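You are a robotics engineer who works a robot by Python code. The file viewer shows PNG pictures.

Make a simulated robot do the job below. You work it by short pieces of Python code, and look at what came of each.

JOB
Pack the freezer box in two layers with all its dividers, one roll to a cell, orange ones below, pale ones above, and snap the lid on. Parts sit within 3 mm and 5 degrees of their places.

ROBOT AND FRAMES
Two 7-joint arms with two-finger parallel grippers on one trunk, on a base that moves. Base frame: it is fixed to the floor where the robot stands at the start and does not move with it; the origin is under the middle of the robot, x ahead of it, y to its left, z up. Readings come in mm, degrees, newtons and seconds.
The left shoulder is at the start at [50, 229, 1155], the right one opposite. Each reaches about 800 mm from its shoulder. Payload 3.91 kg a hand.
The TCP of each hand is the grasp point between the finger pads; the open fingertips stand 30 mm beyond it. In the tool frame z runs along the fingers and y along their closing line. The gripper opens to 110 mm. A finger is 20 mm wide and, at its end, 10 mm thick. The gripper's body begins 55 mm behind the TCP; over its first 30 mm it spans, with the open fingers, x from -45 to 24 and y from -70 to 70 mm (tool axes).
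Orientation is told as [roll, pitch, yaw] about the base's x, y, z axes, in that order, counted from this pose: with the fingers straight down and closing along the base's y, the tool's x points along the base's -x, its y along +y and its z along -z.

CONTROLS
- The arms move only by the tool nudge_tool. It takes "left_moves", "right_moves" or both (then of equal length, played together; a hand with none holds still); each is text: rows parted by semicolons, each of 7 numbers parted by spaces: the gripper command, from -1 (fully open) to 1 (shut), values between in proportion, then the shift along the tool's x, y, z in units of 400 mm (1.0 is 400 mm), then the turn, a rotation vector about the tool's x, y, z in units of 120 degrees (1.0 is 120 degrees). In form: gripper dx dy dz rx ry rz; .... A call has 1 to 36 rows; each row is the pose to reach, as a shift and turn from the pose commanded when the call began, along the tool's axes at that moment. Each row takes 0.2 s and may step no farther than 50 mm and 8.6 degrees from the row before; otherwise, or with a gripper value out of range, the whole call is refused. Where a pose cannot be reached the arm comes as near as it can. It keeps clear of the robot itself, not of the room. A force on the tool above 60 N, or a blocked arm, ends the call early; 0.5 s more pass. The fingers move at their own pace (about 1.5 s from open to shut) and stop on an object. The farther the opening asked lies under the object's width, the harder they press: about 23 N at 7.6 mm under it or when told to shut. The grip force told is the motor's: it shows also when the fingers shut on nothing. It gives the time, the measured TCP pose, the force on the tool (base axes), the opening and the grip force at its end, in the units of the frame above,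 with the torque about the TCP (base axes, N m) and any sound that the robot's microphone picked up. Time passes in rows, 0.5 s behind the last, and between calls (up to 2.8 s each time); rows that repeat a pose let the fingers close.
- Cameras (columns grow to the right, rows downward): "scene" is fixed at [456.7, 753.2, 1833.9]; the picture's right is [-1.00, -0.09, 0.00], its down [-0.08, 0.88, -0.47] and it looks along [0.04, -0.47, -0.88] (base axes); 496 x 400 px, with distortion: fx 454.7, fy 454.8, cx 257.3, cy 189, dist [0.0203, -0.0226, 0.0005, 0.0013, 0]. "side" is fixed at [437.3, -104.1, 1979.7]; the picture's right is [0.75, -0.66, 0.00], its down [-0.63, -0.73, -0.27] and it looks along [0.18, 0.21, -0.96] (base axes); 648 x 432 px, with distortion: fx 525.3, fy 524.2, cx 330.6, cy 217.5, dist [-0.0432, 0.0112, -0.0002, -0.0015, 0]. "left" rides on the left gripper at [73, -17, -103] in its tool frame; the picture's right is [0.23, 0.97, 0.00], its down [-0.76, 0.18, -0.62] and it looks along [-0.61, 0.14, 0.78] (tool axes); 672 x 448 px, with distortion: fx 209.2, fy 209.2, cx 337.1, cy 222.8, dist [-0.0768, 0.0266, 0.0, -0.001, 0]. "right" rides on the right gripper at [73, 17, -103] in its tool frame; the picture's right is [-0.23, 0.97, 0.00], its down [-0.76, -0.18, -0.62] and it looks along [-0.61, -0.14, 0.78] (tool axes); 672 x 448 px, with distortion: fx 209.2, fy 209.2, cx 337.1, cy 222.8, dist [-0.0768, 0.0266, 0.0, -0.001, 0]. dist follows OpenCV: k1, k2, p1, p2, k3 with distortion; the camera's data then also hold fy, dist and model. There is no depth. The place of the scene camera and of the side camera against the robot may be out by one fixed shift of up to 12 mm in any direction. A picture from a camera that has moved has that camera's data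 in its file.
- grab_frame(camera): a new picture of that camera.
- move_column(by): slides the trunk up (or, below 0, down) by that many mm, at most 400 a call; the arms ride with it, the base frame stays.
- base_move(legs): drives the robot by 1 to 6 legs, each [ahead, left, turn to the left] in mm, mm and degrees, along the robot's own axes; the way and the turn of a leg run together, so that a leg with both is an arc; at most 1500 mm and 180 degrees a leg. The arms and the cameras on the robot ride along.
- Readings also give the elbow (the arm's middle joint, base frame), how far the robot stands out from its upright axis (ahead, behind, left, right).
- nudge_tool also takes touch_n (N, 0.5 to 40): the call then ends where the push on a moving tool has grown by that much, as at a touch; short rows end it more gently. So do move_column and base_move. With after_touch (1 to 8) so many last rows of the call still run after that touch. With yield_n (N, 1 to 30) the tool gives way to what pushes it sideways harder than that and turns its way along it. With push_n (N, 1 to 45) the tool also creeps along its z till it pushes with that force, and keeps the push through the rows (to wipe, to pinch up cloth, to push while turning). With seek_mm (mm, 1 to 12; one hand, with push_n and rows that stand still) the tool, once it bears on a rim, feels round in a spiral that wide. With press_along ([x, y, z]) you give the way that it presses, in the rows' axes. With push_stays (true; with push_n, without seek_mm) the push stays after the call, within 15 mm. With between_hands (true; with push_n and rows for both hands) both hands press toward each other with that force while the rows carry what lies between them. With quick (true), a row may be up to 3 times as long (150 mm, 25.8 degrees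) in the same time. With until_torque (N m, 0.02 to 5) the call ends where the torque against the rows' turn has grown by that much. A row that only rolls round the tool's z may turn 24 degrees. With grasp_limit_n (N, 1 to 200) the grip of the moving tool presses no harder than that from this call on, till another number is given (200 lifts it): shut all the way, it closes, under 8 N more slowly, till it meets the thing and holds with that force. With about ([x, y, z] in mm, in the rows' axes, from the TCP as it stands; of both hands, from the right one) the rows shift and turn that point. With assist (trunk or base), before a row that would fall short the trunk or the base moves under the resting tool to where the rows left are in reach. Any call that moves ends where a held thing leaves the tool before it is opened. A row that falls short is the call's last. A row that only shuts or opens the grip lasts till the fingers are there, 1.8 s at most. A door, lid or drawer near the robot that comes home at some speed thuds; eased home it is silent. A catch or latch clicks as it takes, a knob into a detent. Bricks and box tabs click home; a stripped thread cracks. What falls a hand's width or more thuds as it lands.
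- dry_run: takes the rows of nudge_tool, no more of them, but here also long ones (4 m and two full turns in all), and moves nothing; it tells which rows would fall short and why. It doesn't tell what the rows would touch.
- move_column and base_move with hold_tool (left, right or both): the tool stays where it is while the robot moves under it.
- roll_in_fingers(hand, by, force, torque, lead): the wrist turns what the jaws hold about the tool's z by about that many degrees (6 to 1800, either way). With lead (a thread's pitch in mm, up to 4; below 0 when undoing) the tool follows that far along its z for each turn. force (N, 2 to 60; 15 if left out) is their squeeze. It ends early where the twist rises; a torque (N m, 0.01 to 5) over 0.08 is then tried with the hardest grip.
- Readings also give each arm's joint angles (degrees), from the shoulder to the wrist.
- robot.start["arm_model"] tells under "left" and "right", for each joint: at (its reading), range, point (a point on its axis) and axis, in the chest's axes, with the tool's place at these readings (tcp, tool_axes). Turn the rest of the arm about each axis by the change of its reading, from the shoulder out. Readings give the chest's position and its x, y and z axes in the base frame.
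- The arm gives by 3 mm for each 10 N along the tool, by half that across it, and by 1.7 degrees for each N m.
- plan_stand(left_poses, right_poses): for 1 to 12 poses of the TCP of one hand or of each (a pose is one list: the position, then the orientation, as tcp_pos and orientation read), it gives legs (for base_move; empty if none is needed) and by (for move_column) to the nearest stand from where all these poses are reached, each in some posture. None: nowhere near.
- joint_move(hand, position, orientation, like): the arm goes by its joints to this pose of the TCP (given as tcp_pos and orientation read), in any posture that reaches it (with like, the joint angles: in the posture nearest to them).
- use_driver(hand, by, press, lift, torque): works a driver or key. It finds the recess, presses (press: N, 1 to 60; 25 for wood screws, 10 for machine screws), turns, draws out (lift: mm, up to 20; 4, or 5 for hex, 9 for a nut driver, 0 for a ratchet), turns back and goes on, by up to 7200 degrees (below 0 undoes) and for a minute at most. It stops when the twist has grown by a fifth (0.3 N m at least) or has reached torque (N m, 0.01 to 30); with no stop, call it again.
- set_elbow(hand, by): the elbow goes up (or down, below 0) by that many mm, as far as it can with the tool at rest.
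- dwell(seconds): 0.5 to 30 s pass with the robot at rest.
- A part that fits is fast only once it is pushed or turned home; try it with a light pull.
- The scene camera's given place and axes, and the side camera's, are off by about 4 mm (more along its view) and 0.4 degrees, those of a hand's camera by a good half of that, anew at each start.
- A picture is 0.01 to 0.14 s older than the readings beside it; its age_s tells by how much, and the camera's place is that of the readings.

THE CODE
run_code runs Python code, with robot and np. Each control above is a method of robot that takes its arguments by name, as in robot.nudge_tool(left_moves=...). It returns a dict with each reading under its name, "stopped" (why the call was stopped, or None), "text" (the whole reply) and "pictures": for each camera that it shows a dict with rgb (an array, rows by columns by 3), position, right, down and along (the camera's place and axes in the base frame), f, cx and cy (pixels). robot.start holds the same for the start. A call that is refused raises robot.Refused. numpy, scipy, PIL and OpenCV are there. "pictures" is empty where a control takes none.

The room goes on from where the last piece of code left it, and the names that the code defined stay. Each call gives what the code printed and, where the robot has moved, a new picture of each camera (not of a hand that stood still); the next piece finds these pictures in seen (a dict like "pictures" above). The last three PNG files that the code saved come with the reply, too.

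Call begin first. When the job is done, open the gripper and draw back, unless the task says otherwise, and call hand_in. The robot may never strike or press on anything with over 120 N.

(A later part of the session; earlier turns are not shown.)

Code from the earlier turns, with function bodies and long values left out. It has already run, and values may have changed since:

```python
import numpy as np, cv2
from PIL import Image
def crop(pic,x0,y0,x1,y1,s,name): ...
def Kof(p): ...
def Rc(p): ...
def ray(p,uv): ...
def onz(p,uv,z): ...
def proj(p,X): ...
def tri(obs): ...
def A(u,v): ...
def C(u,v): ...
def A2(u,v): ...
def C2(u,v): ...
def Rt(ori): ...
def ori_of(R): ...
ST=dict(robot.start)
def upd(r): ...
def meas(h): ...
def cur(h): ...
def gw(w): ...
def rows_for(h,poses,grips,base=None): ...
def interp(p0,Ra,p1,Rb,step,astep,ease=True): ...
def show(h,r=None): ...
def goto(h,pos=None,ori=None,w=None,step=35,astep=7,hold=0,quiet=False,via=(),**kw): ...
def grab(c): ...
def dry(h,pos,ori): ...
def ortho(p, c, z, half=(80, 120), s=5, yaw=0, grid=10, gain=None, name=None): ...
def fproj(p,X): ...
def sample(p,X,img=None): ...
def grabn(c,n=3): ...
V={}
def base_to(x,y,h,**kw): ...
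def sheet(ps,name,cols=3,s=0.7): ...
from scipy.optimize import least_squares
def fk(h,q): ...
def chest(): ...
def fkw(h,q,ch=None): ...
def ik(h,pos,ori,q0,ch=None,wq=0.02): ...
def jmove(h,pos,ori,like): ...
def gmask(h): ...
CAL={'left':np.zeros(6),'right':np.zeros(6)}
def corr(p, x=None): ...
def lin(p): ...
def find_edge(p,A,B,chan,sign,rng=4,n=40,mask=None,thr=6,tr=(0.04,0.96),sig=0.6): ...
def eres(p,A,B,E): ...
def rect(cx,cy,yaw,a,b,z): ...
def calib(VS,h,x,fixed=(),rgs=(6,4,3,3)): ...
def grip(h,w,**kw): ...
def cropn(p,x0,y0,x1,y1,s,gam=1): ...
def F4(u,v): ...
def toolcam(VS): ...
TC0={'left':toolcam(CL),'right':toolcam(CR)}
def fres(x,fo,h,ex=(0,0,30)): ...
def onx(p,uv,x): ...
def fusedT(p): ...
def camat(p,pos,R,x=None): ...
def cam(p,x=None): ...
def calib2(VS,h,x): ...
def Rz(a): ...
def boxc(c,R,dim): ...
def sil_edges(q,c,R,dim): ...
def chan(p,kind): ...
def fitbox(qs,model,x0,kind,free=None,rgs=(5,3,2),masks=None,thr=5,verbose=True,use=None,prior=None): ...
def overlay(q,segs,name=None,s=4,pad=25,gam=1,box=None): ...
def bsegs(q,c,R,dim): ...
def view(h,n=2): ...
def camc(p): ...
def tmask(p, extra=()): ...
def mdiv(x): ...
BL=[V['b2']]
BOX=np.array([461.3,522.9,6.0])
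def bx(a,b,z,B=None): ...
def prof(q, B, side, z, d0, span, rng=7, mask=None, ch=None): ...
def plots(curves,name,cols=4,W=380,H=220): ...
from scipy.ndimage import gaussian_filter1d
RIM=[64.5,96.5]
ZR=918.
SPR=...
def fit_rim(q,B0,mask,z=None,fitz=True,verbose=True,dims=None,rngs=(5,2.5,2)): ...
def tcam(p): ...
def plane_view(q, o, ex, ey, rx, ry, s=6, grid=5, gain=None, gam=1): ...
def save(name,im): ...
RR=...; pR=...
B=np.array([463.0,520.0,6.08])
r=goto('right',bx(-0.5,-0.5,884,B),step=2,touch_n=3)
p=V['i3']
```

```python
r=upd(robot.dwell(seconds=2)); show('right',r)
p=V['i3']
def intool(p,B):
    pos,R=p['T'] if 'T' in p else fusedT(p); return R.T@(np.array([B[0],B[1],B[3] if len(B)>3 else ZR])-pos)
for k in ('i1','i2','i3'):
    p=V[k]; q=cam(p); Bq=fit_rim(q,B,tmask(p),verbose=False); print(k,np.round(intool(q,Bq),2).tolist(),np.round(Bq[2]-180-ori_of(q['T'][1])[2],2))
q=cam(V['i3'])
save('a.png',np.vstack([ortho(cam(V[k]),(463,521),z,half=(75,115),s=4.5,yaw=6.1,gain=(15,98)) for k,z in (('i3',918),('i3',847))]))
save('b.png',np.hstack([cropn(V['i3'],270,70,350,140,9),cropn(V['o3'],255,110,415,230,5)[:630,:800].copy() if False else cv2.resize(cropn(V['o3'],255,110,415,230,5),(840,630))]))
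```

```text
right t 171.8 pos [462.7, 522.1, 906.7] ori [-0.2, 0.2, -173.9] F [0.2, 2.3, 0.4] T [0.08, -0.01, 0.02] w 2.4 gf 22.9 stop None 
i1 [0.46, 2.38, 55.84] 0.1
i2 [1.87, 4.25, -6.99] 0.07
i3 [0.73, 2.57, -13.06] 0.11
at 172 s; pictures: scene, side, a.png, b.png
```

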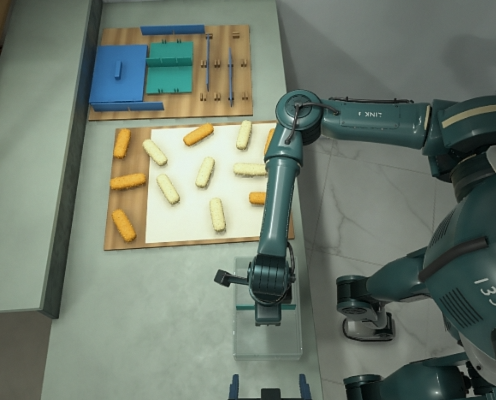

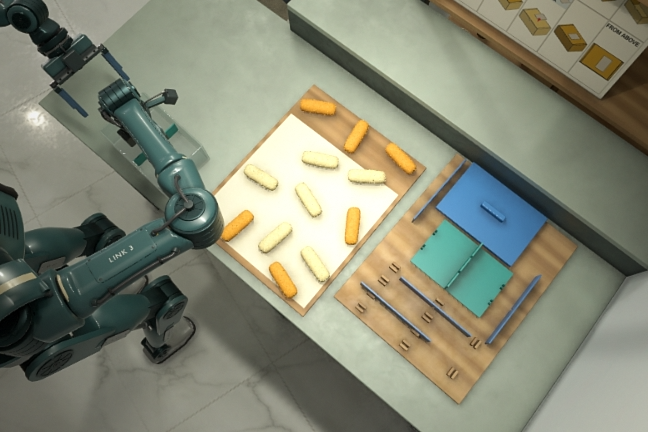

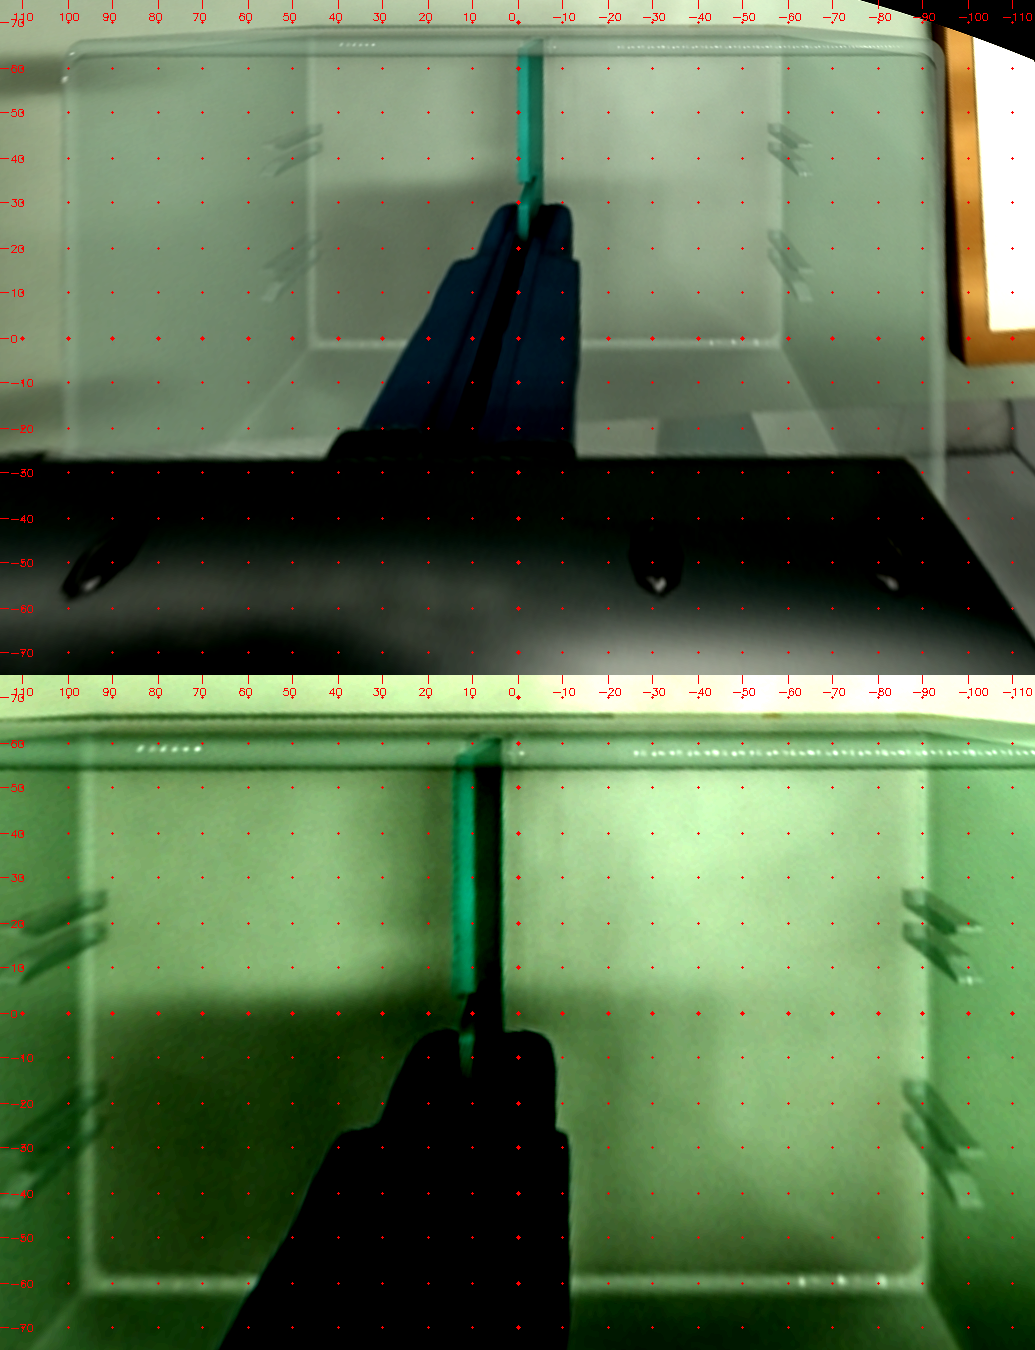

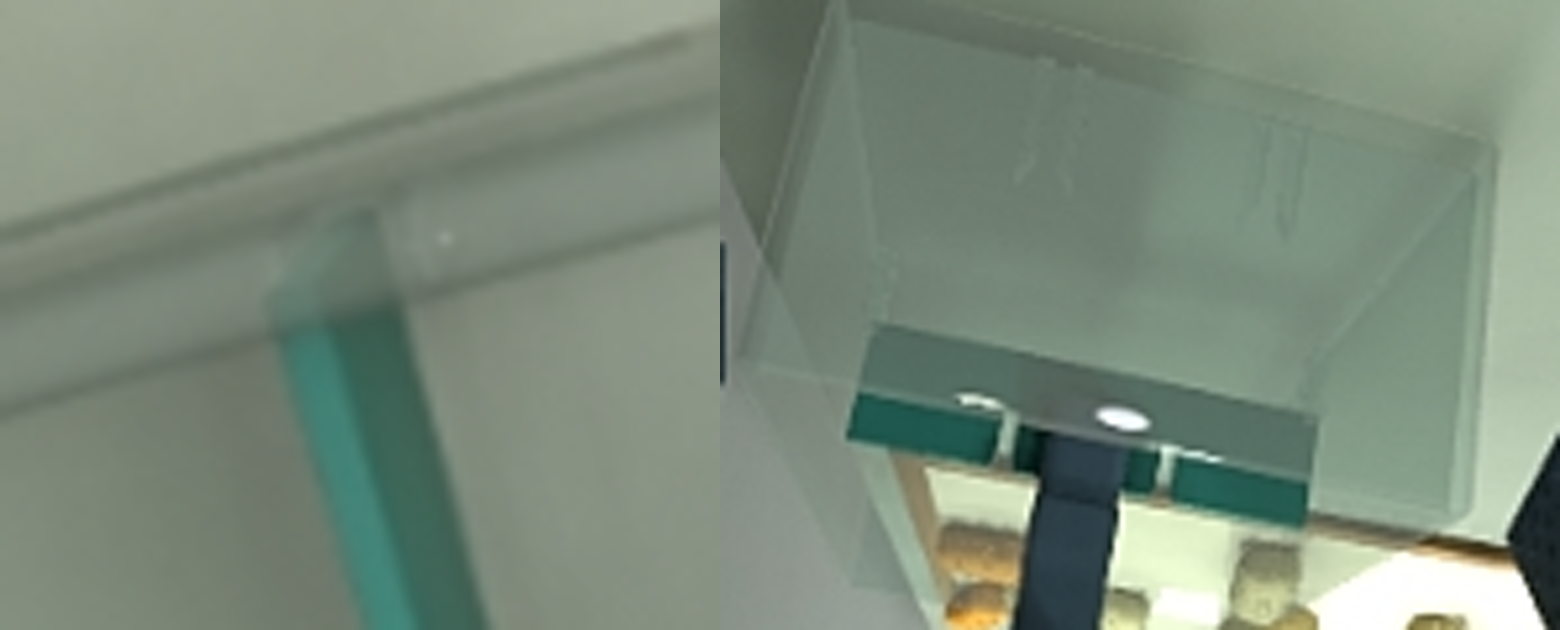

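```python
def rel(h,d,**kw):
    p,R=cur(h); return goto(h,p+np.array(d,float),**kw)
def force(h,s=1.0):
    r=upd(robot.dwell(seconds=s)); print('mean F',ST[h+'_force'],'T',ST[h+'_wrist_torque'],'pos',ST[h+'_tcp_pos']); return np.array(ST[h+'_force'])
rel('right',[0,0.7,0],hold=1); force('right')
r=rel('right',[0,0,-22],step=2,touch_n=4); force('right')
```

```text
right t 172.3 pos [462.7, 522.1, 906.7] ori [-0.2, 0.2, -173.9] F [-0.3, 2.9, 0.7] T [0.12, 0.02, 0.01] w 2.4 gf 22.5 stop None 
mean F [-0.6, 2.9, -0.7] T [0.09, 0.02, 0.01] pos [462.7, 522.1, 906.7]
right t 176.2 pos [461.4, 521.0, 887.9] ori [-0.1, 0.0, -173.9] F [0.2, 0.0, 1.3] T [0.01, 0.04, 0.0] w 2.4 gf 22.8 stop stopped in row 11 (right hand): the force on the tool changed by as much as was asked; the commanded pose now lies on the row's line, as far along as the tool got 
mean F [1.1, 2.8, -0.1] T [0.06, 0.0, 0.0] pos [461.3, 520.9, 887.9]
at 177 s; pictures: scene, right, side
```

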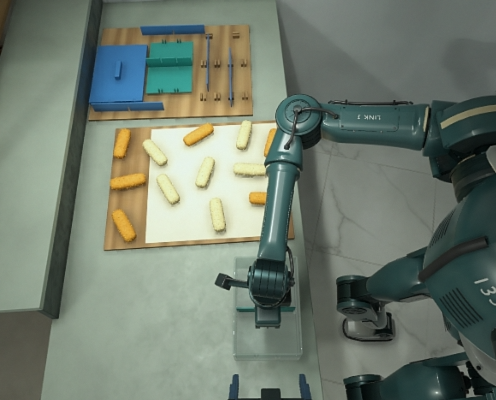

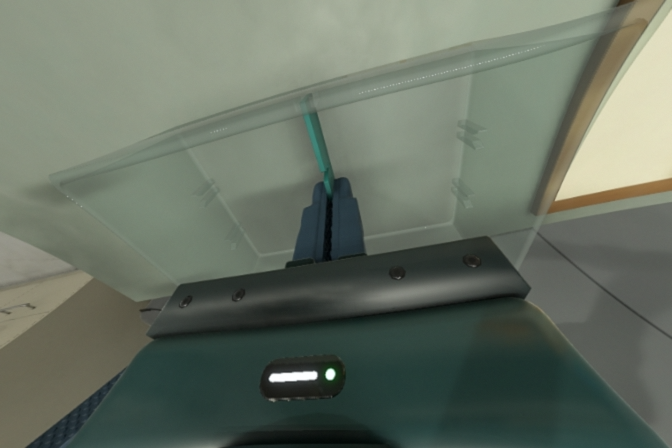

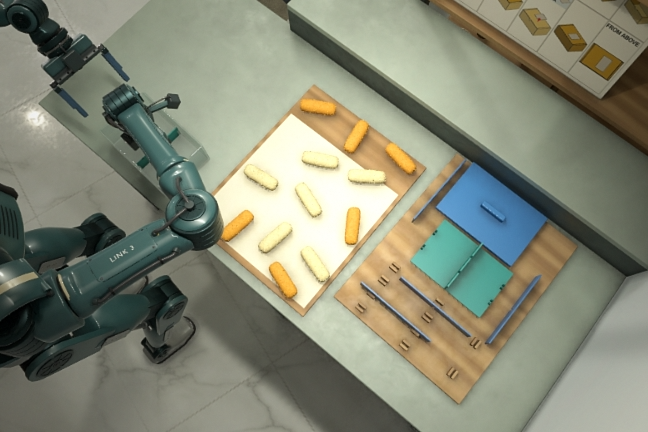

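```python
rel('right',[0.3,1.2,0],hold=1,quiet=True); force('right',1.5)
grip('right',16,n=4)
rel('right',[0,0,30],step=8,touch_n=5)
goto('right',bx(-30,0,985),[0,0,-174],via=[(np.r_[cur('right')[0][:2],985],None)],hold=2); V['c1']=view('right',3); V['o4']=view('left',3)
save('a.png',np.vstack([ortho(cam(V['c1']),BOX[:2],z,half=(75,115),s=4.5,yaw=6.1,gain=(15,98)) for z in (918,878)]))
save('b.png',cropn(V['o4'],240,90,430,230,6))
```

```text
mean F [-0.1, -0.4, -1.1] T [0.02, 0.02, 0.04] pos [461.3, 521.0, 887.9]
right t 180.4 pos [461.2, 521.7, 889.0] ori [-0.1, 0.0, -173.9] F [0.7, -0.9, -0.2] T [-0.02, -0.04, 0.01] w 16.4 gf 0.1 stop None 
right t 182.0 pos [462.6, 523.0, 917.0] ori [-0.1, 0.0, -173.9] F [-0.1, -0.4, -0.6] T [-0.01, 0.01, 0.03] w 16.4 gf 0.0 stop None 
right t 183.6 pos [433.6, 520.8, 984.3] ori [-0.1, 0.1, -173.9] F [-0.1, 0.0, 0.3] T [-0.01, 0.0, 0.03] w 16.4 gf 0.0 stop None
at 184 s; pictures: scene, right, side, a.png, b.png
```

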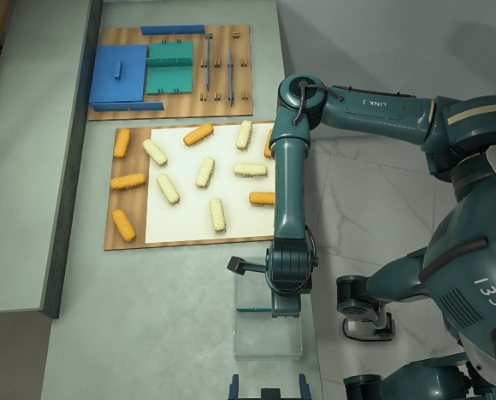

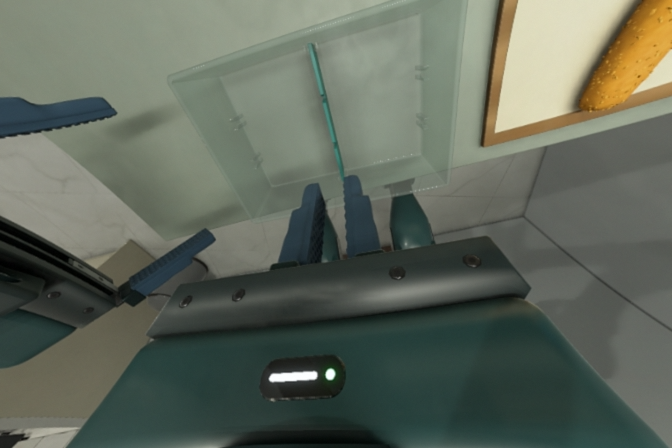

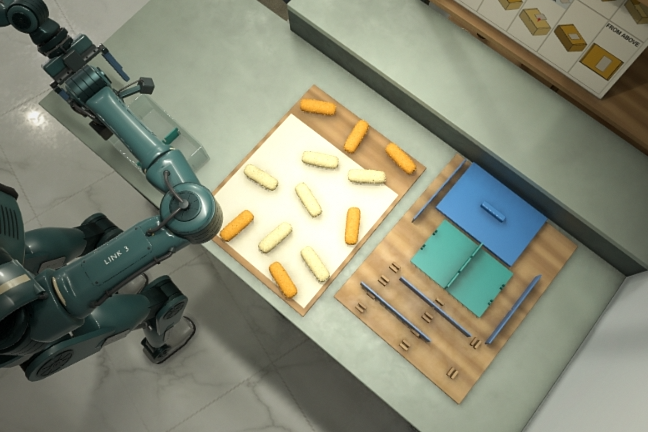

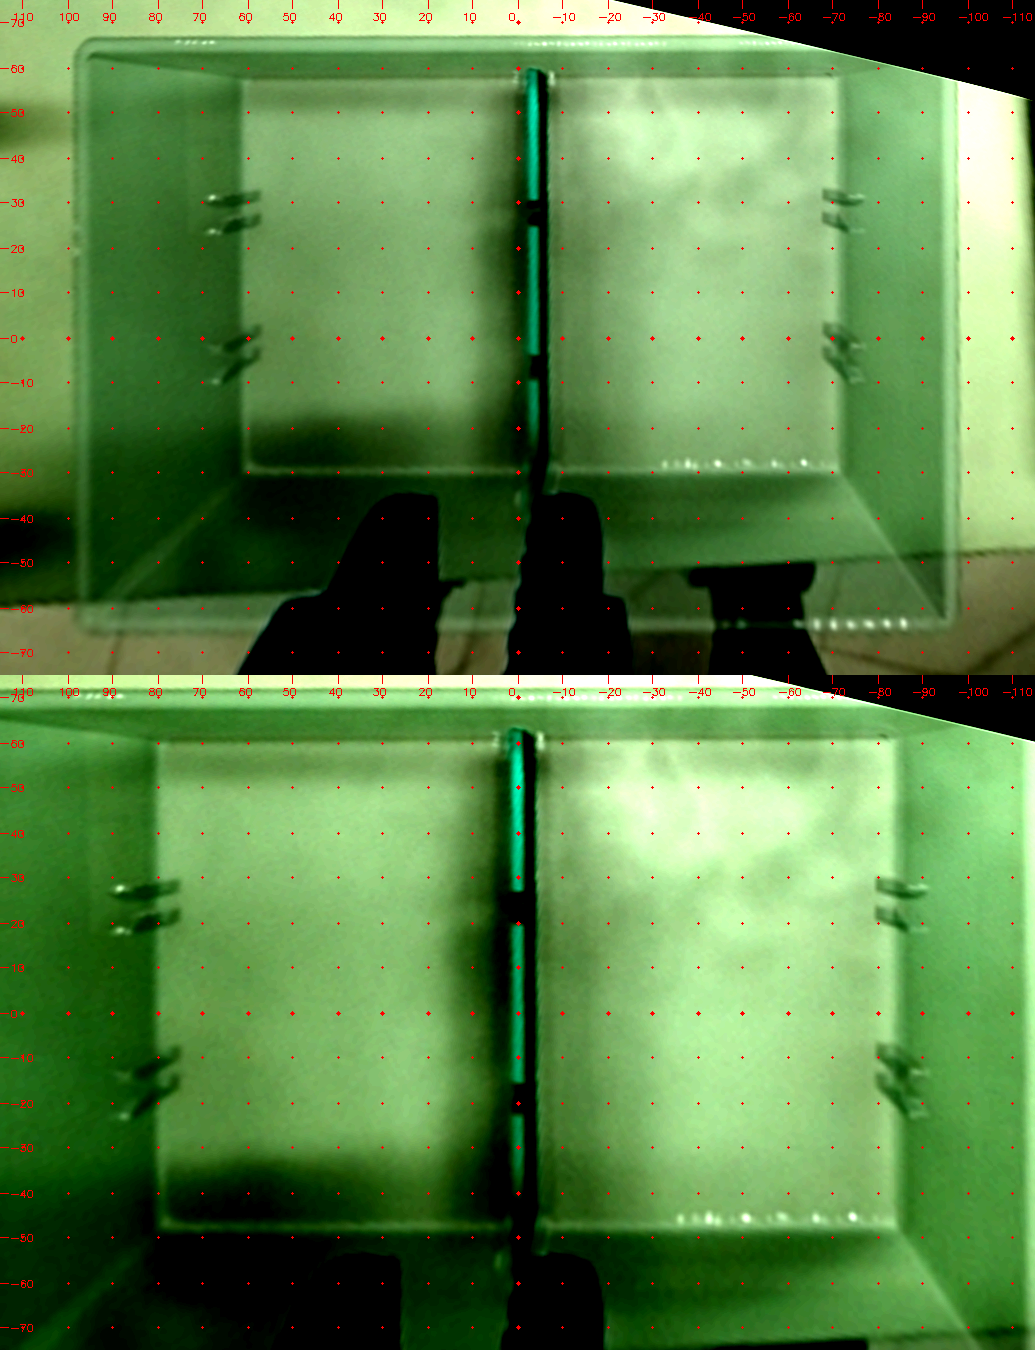

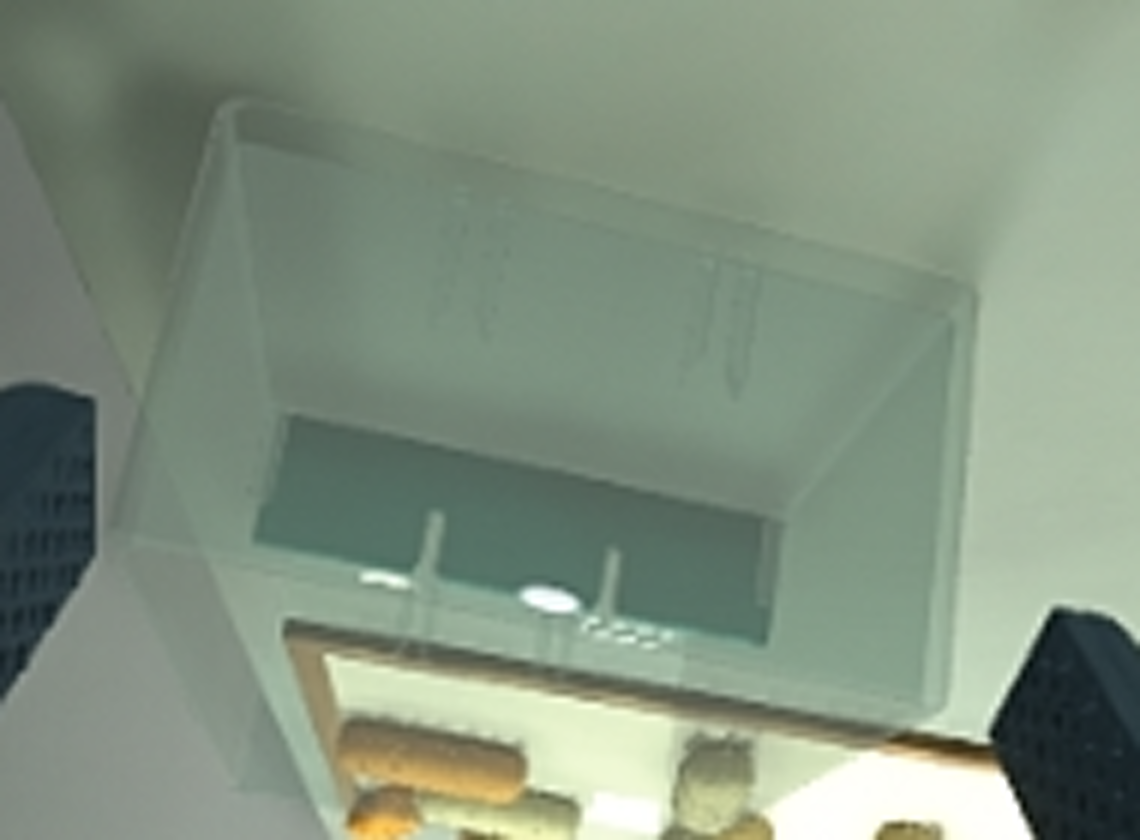

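```python
def fit_rim2(q,B0,mask,z=None,dz=2.5,rg=6,verbose=True,dims=None):
    z=ZR if z is None else z; dims=dims or RIM; x0=np.r_[B0[:3],z]; data=[]
    for side in range(4):
        n=[(1,0),(0,-1),(-1,0),(0,1)][side]; t=(-n[1],n[0])
        for sp in SPR[side%2]:
            c=prof(q,x0,side,z,dims[side%2],sp,rng=rg+8,mask=mask)
            if c is None: continue
            I=gaussian_filter1d(c[1],2); a=I-np.roll(I,13); b=I-np.roll(I,-9)
            g=np.where(b>0,np.minimum(a,3*b)+0.25*np.minimum(a,12),b+0.25*np.minimum(a,12)); g=np.clip(g,0,14); g[:14]=0; g[-10:]=0
            data.append((side,np.array(n),np.array(t),c[0],g,c[2]))
    cl=Rz(x0[2]).T@(q['position']-np.array([x0[0],x0[1],z]))
    G=np.stack(np.meshgrid(np.arange(-rg,rg+.1,.5),np.arange(-rg,rg+.1,.5),np.arange(-.9,.91,.3),np.arange(-dz,dz+.1,dz/3 if dz else 1),indexing='ij'),-1).reshape(-1,4)
    sc=np.zeros(len(G))
    for side,n,t,d,g,a in data:
        dd=dims[side%2]+G[:,:2]@n-np.radians(G[:,2])*a; cn=cl[:2]@n
        sc+=np.interp(cn+(dd-cn)*cl[2]/(cl[2]-G[:,3]),d,g)
    gb=G[np.argmax(sc)]; x=np.r_[bx(gb[0],gb[1],0,x0)[:2],x0[2]+gb[2],z+gb[3]]
    obs=[]
    for side,n,t,d,g,a in data:
        c=prof(q,x,side,x[3],dims[side%2],(a-9,a+9),rng=5,mask=mask)
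        if c is None: continue
        g=-gaussian_filter1d(c[1],4,order=2)*25; g[:19]=-9; g[-19:]=-9; j=int(np.argmax(g))
        if g[j]<0.5 or j in (19,len(g)-20): continue
        d=c[0][j]+0.2*0.5*(g[j-1]-g[j+1])/(g[j-1]-2*g[j]+g[j+1])
        X=bx(n[0]*d+t[0]*c[2],n[1]*d+t[1]*c[2],x[3],x); obs.append((side,n,X-q['position']))
    x1=x.copy()
    def f(y):
        out=[]
        for side,n,v in obs:
            X=q['position']+v*(y[3]-q['position'][2])/v[2]; l=Rz(y[2]).T@(X-np.array([y[0],y[1],y[3]])); out.append(l[0]*n[0]+l[1]*n[1]-dims[side%2])
        return np.r_[out,(y[3]-z)*(0.15 if dz else 10),(y[:2]-x1[:2])*0.05]
    s=least_squares(f,x,loss='cauchy',f_scale=0.3); x=s.x
    if verbose: print('rim',np.round(x,2).tolist(),'n',[sum(o[0]==k for o in obs) for k in range(4)],'of',[sum(o[0]==k for o in data) for k in range(4)],'med',np.round(np.median(abs(s.fun)),2),[round(float(np.median([r for o,r in zip(obs,s.fun) if o[0]==k] or [0])),2) for k in range(4)])
    return x
for p in BL+[V[k] for k in ('i0','i1','i2','i3','c1')]:
    q=cam(p); Bq=fit_rim2(q,BOX,tmask(p),z=917.5); print('     in tool',np.round(intool(q,Bq),2).tolist(),'fused-tcp',q['T'][0]-p['tcp'],'fused-cmd',q['T'][0]-p['cmd'][0])
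```

```text
rim [457.31, 521.26, 6.1, 918.21] n [0, 4, 8, 6] of [6, 4, 8, 6] med 0.05 [0.0, -0.01, 0.02, 0.01]
     in tool [-3.18, -37.98, 81.65] fused-tcp [ 0.4 -0.4  0.3] fused-cmd [-0.1 -1.6 -0. ]
rim [460.98, 522.36, 6.18, 918.44] n [4, 5, 1, 6] of [4, 5, 1, 6] med 0.13 [0.01, 0.01, -0.03, 0.06]
     in tool [39.6, -8.74, 67.19] fused-tcp [-0.1  0.1 -0.2] fused-cmd [-0.7  0.1  0.7]
rim [461.89, 521.68, 6.19, 919.1] n [6, 0, 4, 1] of [6, 0, 6, 1] med 0.06 [-0.03, 0.0, -0.0, -0.0]
     in tool [37.69, 2.05, 66.42] fused-tcp [-0.3 -0.2  0.1] fused-cmd [-0.1 -0.8  0.6]
rim [461.48, 521.58, 6.24, 917.52] n [7, 1, 6, 0] of [7, 1, 6, 0] med 0.05 [-0.01, 0.0, 0.0, 0.0]
     in tool [42.5, 7.55, 66.07] fused-tcp [ 0.2 -0.2 -0.3] fused-cmd [-1.6 -1.6 -1.5]
rim [461.43, 522.42, 6.31, 917.79] n [4, 0, 6, 6] of [4, 0, 6, 6] med 0.07 [-0.0, 0.0, -0.0, -0.01]
     in tool [-37.51, 4.0, 56.83] fused-tcp [ 0.3 -1.4 -0.4] fused-cmd [-1.4 -0.8 -0.3]
rim [461.07, 522.91, 6.01, 917.49] n [4, 6, 4, 6] of [4, 6, 4, 6] med 0.07 [-0.05, 0.03, -0.05, 0.01]
     in tool [30.67, 2.29, 71.75] fused-tcp [ 0.2  0.7 -0.1] fused-cmd [-1.3  2.  -0.8]
rim [462.47, 524.15, 6.15, 917.82] n [8, 6, 2, 6] of [8, 6, 3, 6] med 0.09 [0.02, -0.07, 0.55, -0.03]
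     in tool [0.29, 2.4, 55.84] fused-tcp [-0.   1.4  0.3] fused-cmd [ 0.5  3.5 -1.3]
rim [462.48, 523.24, 6.21, 917.13] n [7, 2, 0, 4] of [7, 4, 0, 4] med 0.04 [0.02, -0.0, 0.0, -0.02]
     in tool [1.52, -0.34, -3.18] fused-tcp [ 0.3  1.8 -0.4] fused-cmd [-0.6  2.7 -0.1]
rim [462.88, 523.71, 6.17, 917.9] n [7, 1, 0, 4] of [7, 4, 0, 4] med 0.06 [0.05, 0.0, 0.0, 0.02]
     in tool [0.48, -0.35, -10.85] fused-tcp [-0.2  1.1  0.3] fused-cmd [-0.2  1.1  0.3]
rim [461.56, 523.23, 6.15, 917.36] n [4, 6, 2, 6] of [4, 6, 2, 6] med 0.04 [0.02, 0.0, 0.38, -0.03]
     in tool [27.84, 1.17, 67.25] fused-tcp [0.  0.5 0.2] fused-cmd [ 2.1  1.5 -0.5]
at 184 s; pictures: none, as the robot has not moved
```

```python
def rob(a,b,z):
    c,R=chest(); v=c+R@np.array([a,b,0.]); return np.array([v[0],v[1],z])
def head(): R=chest()[1]; return np.degrees(np.arctan2(R[1,0],R[0,0]))
def park_left():
    p,R=cur('left')
    goto('left',rob(360,330,1100),[0,0,head()-45],via=[(np.r_[p[0],p[1]+20,max(p[2],1040)],None)],quiet=True)
def fit_strip(q,c,yaw,z,L=186,kind='blue',mask=None,rg=7,verbose=True,ends=True,skip=0):
    r=q['rgb'].astype(np.float32); ch=(r[...,2]*1.0+(r[...,2]-r[...,0])*0.7) if kind=='blue' else (r[...,1]+(r[...,1]-r[...,0])*1.5)
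    x=np.array([c[0],c[1],yaw],float)
    for it in range(3):
        pts=[]
        for a in np.arange(-L/2+10,L/2-9,8):
            if abs(a)<skip: continue
            cc=prof(q,x,3,z,0,(a-4,a+4),rng=(rg if it==0 else 2)+4,mask=mask,ch=ch)
            if cc is None: continue
            I=gaussian_filter1d(cc[1],1.5); g=np.minimum(I-np.roll(I,15),I-np.roll(I,-15)); g[:20]=-99; g[-20:]=-99; j=int(np.argmax(g))
            if g[j]<15: continue
            d=np.gradient(I); l=j-14+np.argmax(d[j-14:j+1]); u=j+np.argmin(d[j:j+15])
            pts.append((-cc[2],0.5*(cc[0][l]+cc[0][u]),cc[0][u]-cc[0][l]))
        pts=np.array(pts)
        s=least_squares(lambda y:y[0]+y[1]*pts[:,0]-pts[:,1],[np.median(pts[:,1]),0],loss='cauchy',f_scale=0.25)
        x=np.r_[bx(0,s.x[0],0,x)[:2],x[2]+np.degrees(s.x[1])]
    e=[]
    for side in (0,2):
        cc=prof(q,x,side,z,L/2,(-0.8,0.8),rng=9,mask=mask,ch=ch)
        if cc is None: e.append(np.nan); continue
        d=np.gradient(gaussian_filter1d(cc[1],3)); j=int(np.argmin(d)); e.append(cc[0][j] if d[j]<-1.5 else np.nan)
    if verbose: print('strip',np.round(x,2).tolist(),'n',len(pts),'span',pts[:,0].min().round(),pts[:,0].max().round(),'wid',np.round(np.median(pts[:,2]),2),'med',np.round(np.median(abs(s.fun)),2),'ends +,-',np.round(e,2).tolist())
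    return x,e
park_left()
goto('right',rob(400,-150,1060),[0,0,-84],via=[(np.r_[cur('right')[0][:2],1040],None)])
base_to(90,150,9)
b1=np.array([615.5,-107,98.2])
goto('right',bx(20,0,950,b1),[0,0,b1[2]-180],w=40,via=[(bx(20,0,1040,b1),None)],hold=2); p=view('right',3); V['p1']=p
s1,e1=fit_strip(camc(p),b1,b1[2],879,mask=tmask(p))
ortho(camc(p),s1[:2],879,half=(15,110),s=6,yaw=s1[2]-90,grid=5,name='a.png');
```

```text
right t 191.2 pos [464.5, 373.4, 1059.2] ori [0.0, -0.1, -84.0] F [0.0, 0.3, 0.0] T [0.02, 0.02, 0.0] w 16.4 gf 0.0 stop None 
base [[5.638985581649806, -331.7450856329449, 0.0], [0, 0, 2.805962569717524]] -> [87.5, 147.0, 9.1] [90.4, 147.3, 1175.7] [0.9872, 0.1594, 0.0] stop None out [458.0, 295.0, 587.0, 486.0]
right t 198.3 pos [611.9, -86.8, 950.2] ori [-0.1, -0.2, -81.7] F [0.4, 0.0, 0.1] T [-0.02, 0.01, 0.0] w 40.6 gf 0.1 stop None 
strip [616.72, -106.82, 98.14] n 21 span -77.0 83.0 wid 3.6 med 0.1 ends +,- [93.0, nan]
at 198 s; pictures: scene, right, left, side, a.png
```

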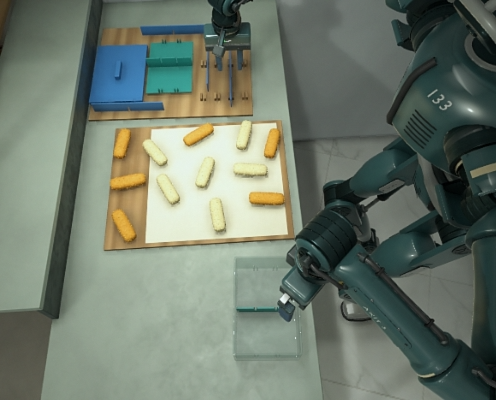

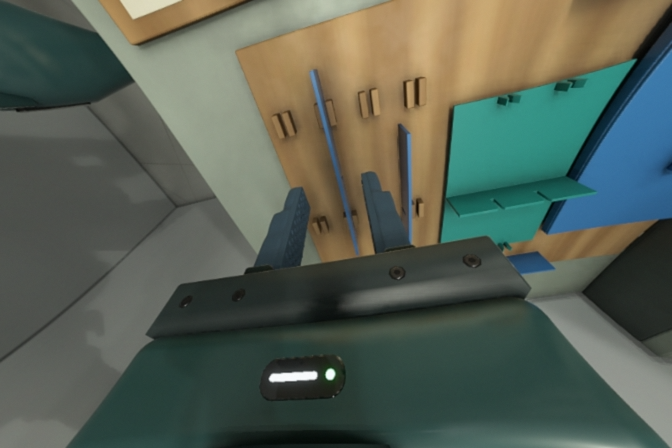

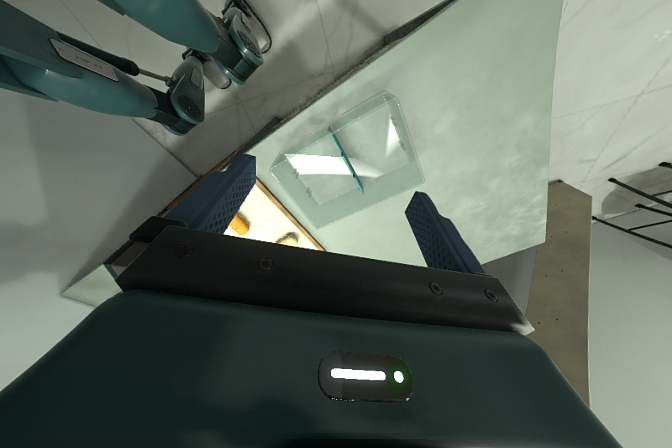

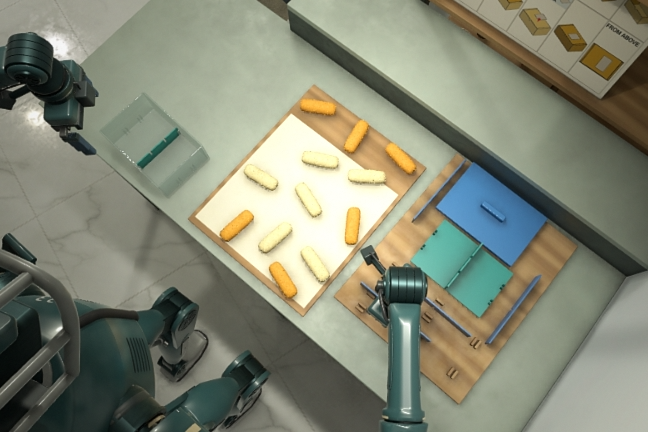

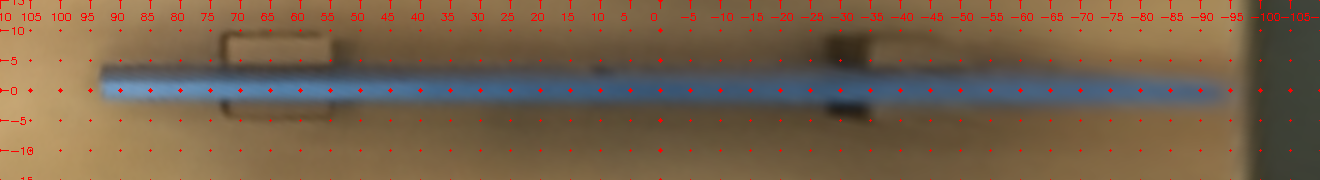

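```python
LD=187.
def pick_strip(s,off,zt,yaw=None,dy=0,lift=985):
    g=bx(off,dy,zt+12,s); o=[0,0,s[2]-180 if yaw is None else yaw]
    goto('right',np.r_[g[:2],zt+38],o,w=22,hold=3,quiet=True)
    r=goto('right',g,o,step=6,touch_n=4)
    if r['stopped']: return False
    V['pk0']=view('right',1)
    grip('right',0,n=5); V['pk1']=view('right',1)
    r=rel('right',[0,0,24],step=6,touch_n=6)
    if r['stopped']: return False
    goto('right',np.r_[g[:2],lift],hold=2); V['pk2']=view('right',3)
    save('a.png',np.hstack([cropn(V[k],260,30,400,270,3) for k in ('pk0','pk1','pk2')]))
    save('b.png',plane_view(tcam(V['pk2']),(0,0,12),(1,0,0),(0,1,0),(0,90),(-12,15),s=14))
    return True
c1=np.r_[bx(e1[0]-LD/2,0,0,s1)[:2],s1[2]]
pick_strip(c1,20,879,dy=0.3)
```

```text
right t 200.8 pos [613.6, -86.9, 891.7] ori [-0.1, -0.2, -81.7] F [-0.7, 0.1, 0.3] T [-0.01, -0.01, 0.01] w 22.3 gf 0.0 stop None 
right t 202.3 pos [614.0, -86.7, 891.6] ori [0.0, -0.2, -81.8] F [1.5, 0.1, 0.9] T [-0.01, -0.04, -0.06] w 2.1 gf 23.1 stop None 
right t 203.6 pos [613.0, -88.0, 915.0] ori [-0.1, -0.2, -81.7] F [-0.3, -0.3, 0.1] T [0.0, 0.0, -0.01] w 2.1 gf 22.8 stop None 
right t 204.9 pos [612.0, -86.1, 984.9] ori [-0.1, -0.2, -81.7] F [-0.1, 0.3, 0.2] T [0.01, -0.02, 0.01] w 2.1 gf 23.2 stop None
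at 205 s; pictures: scene, right, side, a.png, b.png
```

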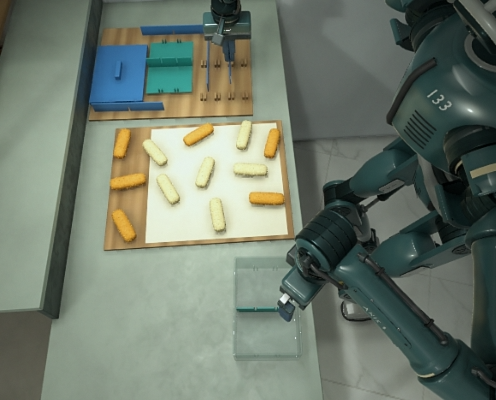

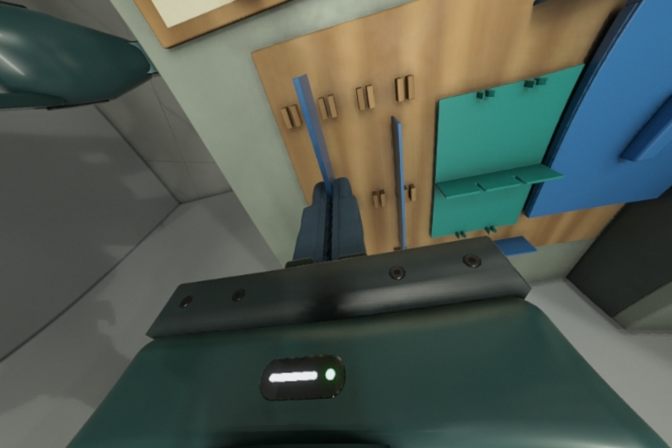

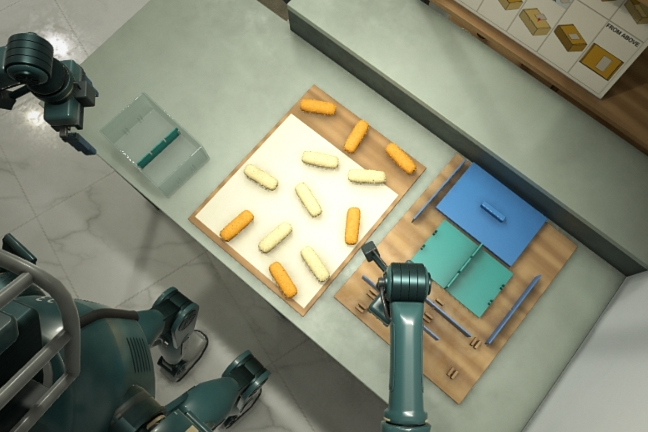

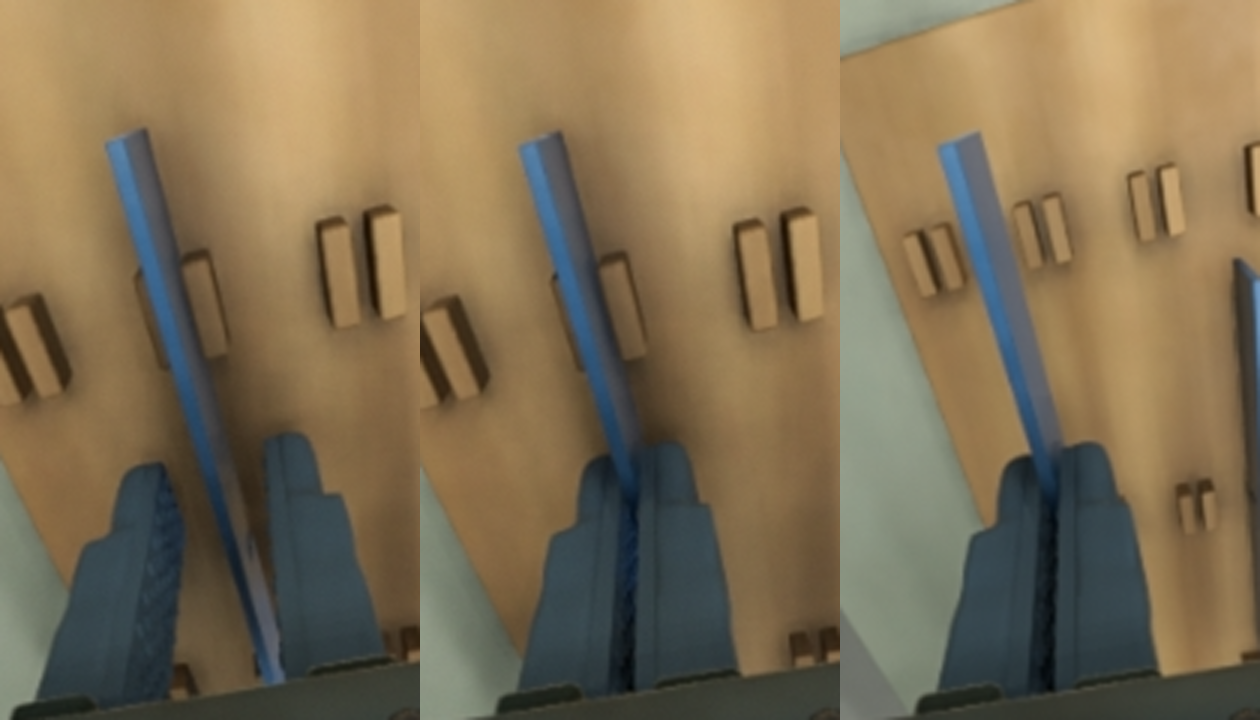

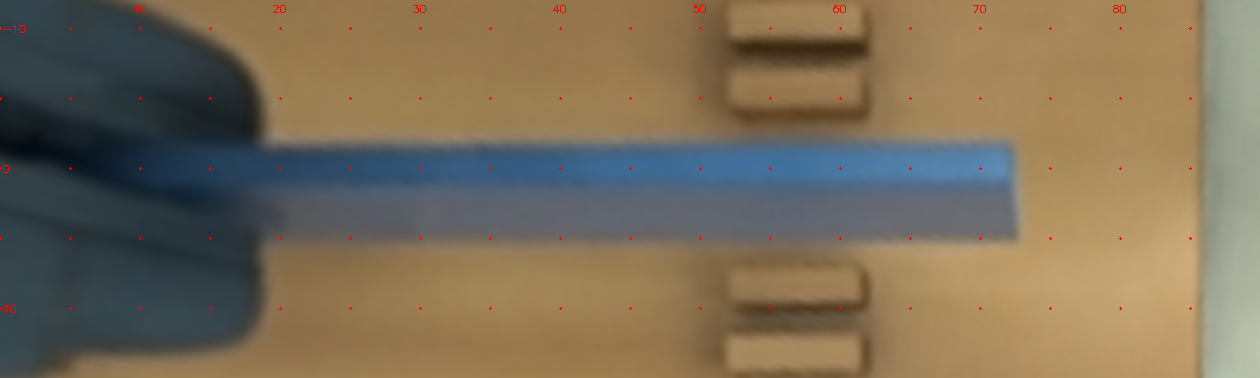

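```python
def to_box(yaw):
    p,R=cur('right')
    goto('right',rob(400,-170,1060),[0,0,yaw+head()-6],via=[(np.r_[p[:2],max(p[2],1040)],None)],quiet=True)
    base_to(50,480,6)
def observer(b=185,z=960,a=0,pitch=-45):
    goto('left',bx(a,b,z),[0,pitch,-84],via=[(bx(a,b+30,1040),[0,-20,-84])],hold=2,quiet=True)
to_box(-174)
observer()
goto('right',bx(-20,0,972),[0,0,-174],via=[(bx(-20,0,1050),None)],hold=2); p=view('right',3); po=view('left',3)
pR,RR=fusedT(p)
save('b.png',plane_view(cam(po),pR,RR[:,0],RR[:,2],(-130,90),(0,60),s=6))
Bq=fit_rim2(cam(p),BOX,tmask(p),z=917.5)
```

```text
base [[13.366145790717752, 334.34442741984094, 0.0], [0, 0, -3.172200397175539]] -> [51.8, 475.3, 6.0] [49.7, 481.0, 1182.4] [0.9946, 0.1042, 0.0] stop None out [498.0, 295.0, 588.0, 502.0]
right t 219.7 pos [441.2, 521.9, 971.5] ori [0.1, 0.2, -173.8] F [0.3, -0.2, -0.3] T [-0.02, 0.0, -0.01] w 2.1 gf 22.9 stop None 
rim [460.69, 522.67, 6.14, 918.05] n [5, 6, 4, 6] of [5, 6, 4, 6] med 0.07 [-0.01, -0.02, 0.07, -0.02]
at 220 s; pictures: scene, right, left, side, b.png
```

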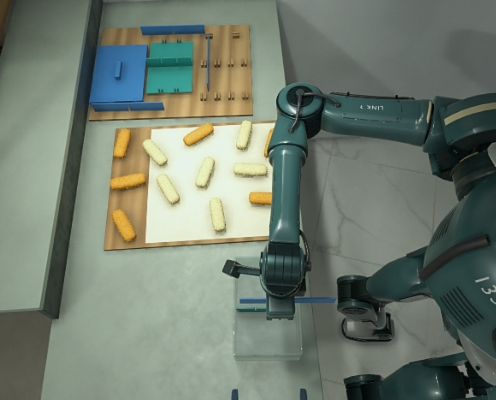

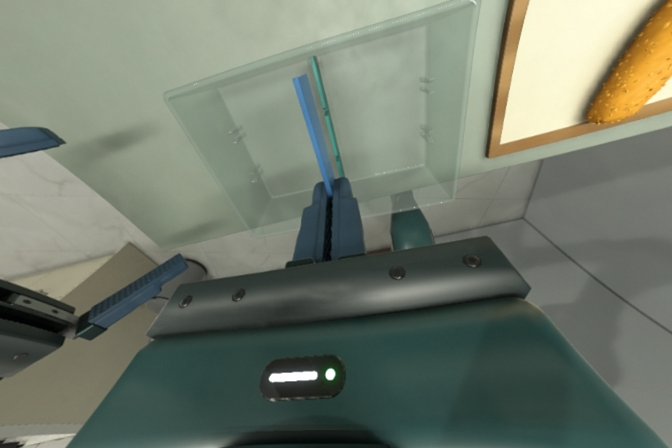

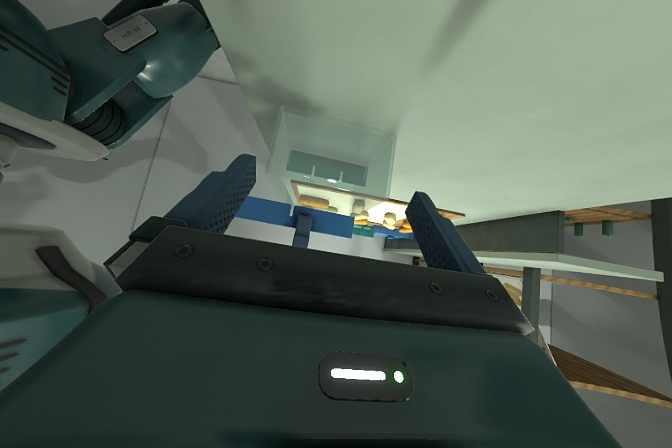

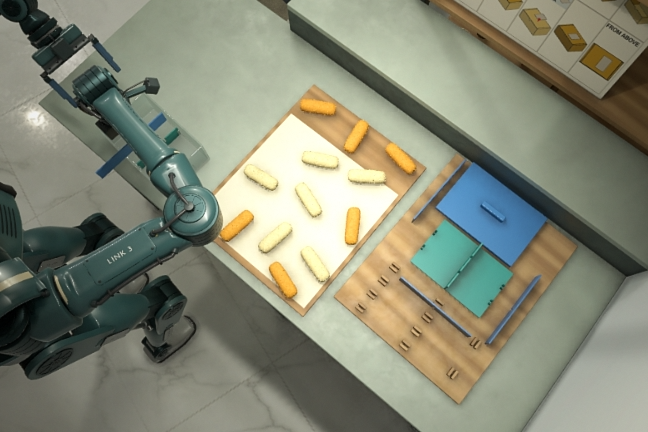

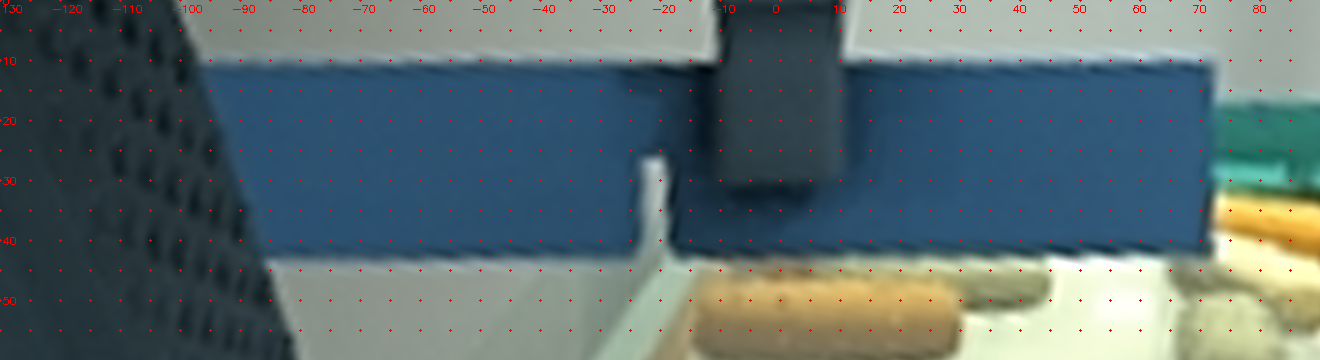

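```python
HD=[((50,0,27),(52,6,36))]
B=Bq[:3].copy()
goto('right',bx(21.6,21,972,B),[0,0,B[2]-90],hold=2); p=view('right',3); V['j0']=p
q=camc(p); m=tmask(p,HD); B1=fit_rim2(q,B,m,z=917.5)
sg,eg=fit_strip(q,B1,B1[2],878,L=123,kind='green',mask=m)
save('a.png',np.vstack([ortho(q,B1[:2],z,half=(75,115),s=4.5,yaw=B1[2],gain=(15,98)) for z in (B1[3],878)]))
```

```text
right t 223.2 pos [482.1, 547.1, 971.1] ori [0.0, 0.0, -84.1] F [-0.4, 0.0, 0.4] T [0.01, -0.02, -0.02] w 2.1 gf 23.5 stop None 
rim [460.05, 522.02, 6.28, 918.01] n [7, 0, 6, 5] of [7, 0, 6, 5] med 0.04 [0.02, 0.0, -0.01, -0.01]
strip [460.13, 521.3, 6.85] n 4 span -36.0 52.0 wid 3.6 med 0.05 ends +,- [61.1, nan]
at 223 s; pictures: scene, right, side, a.png
```

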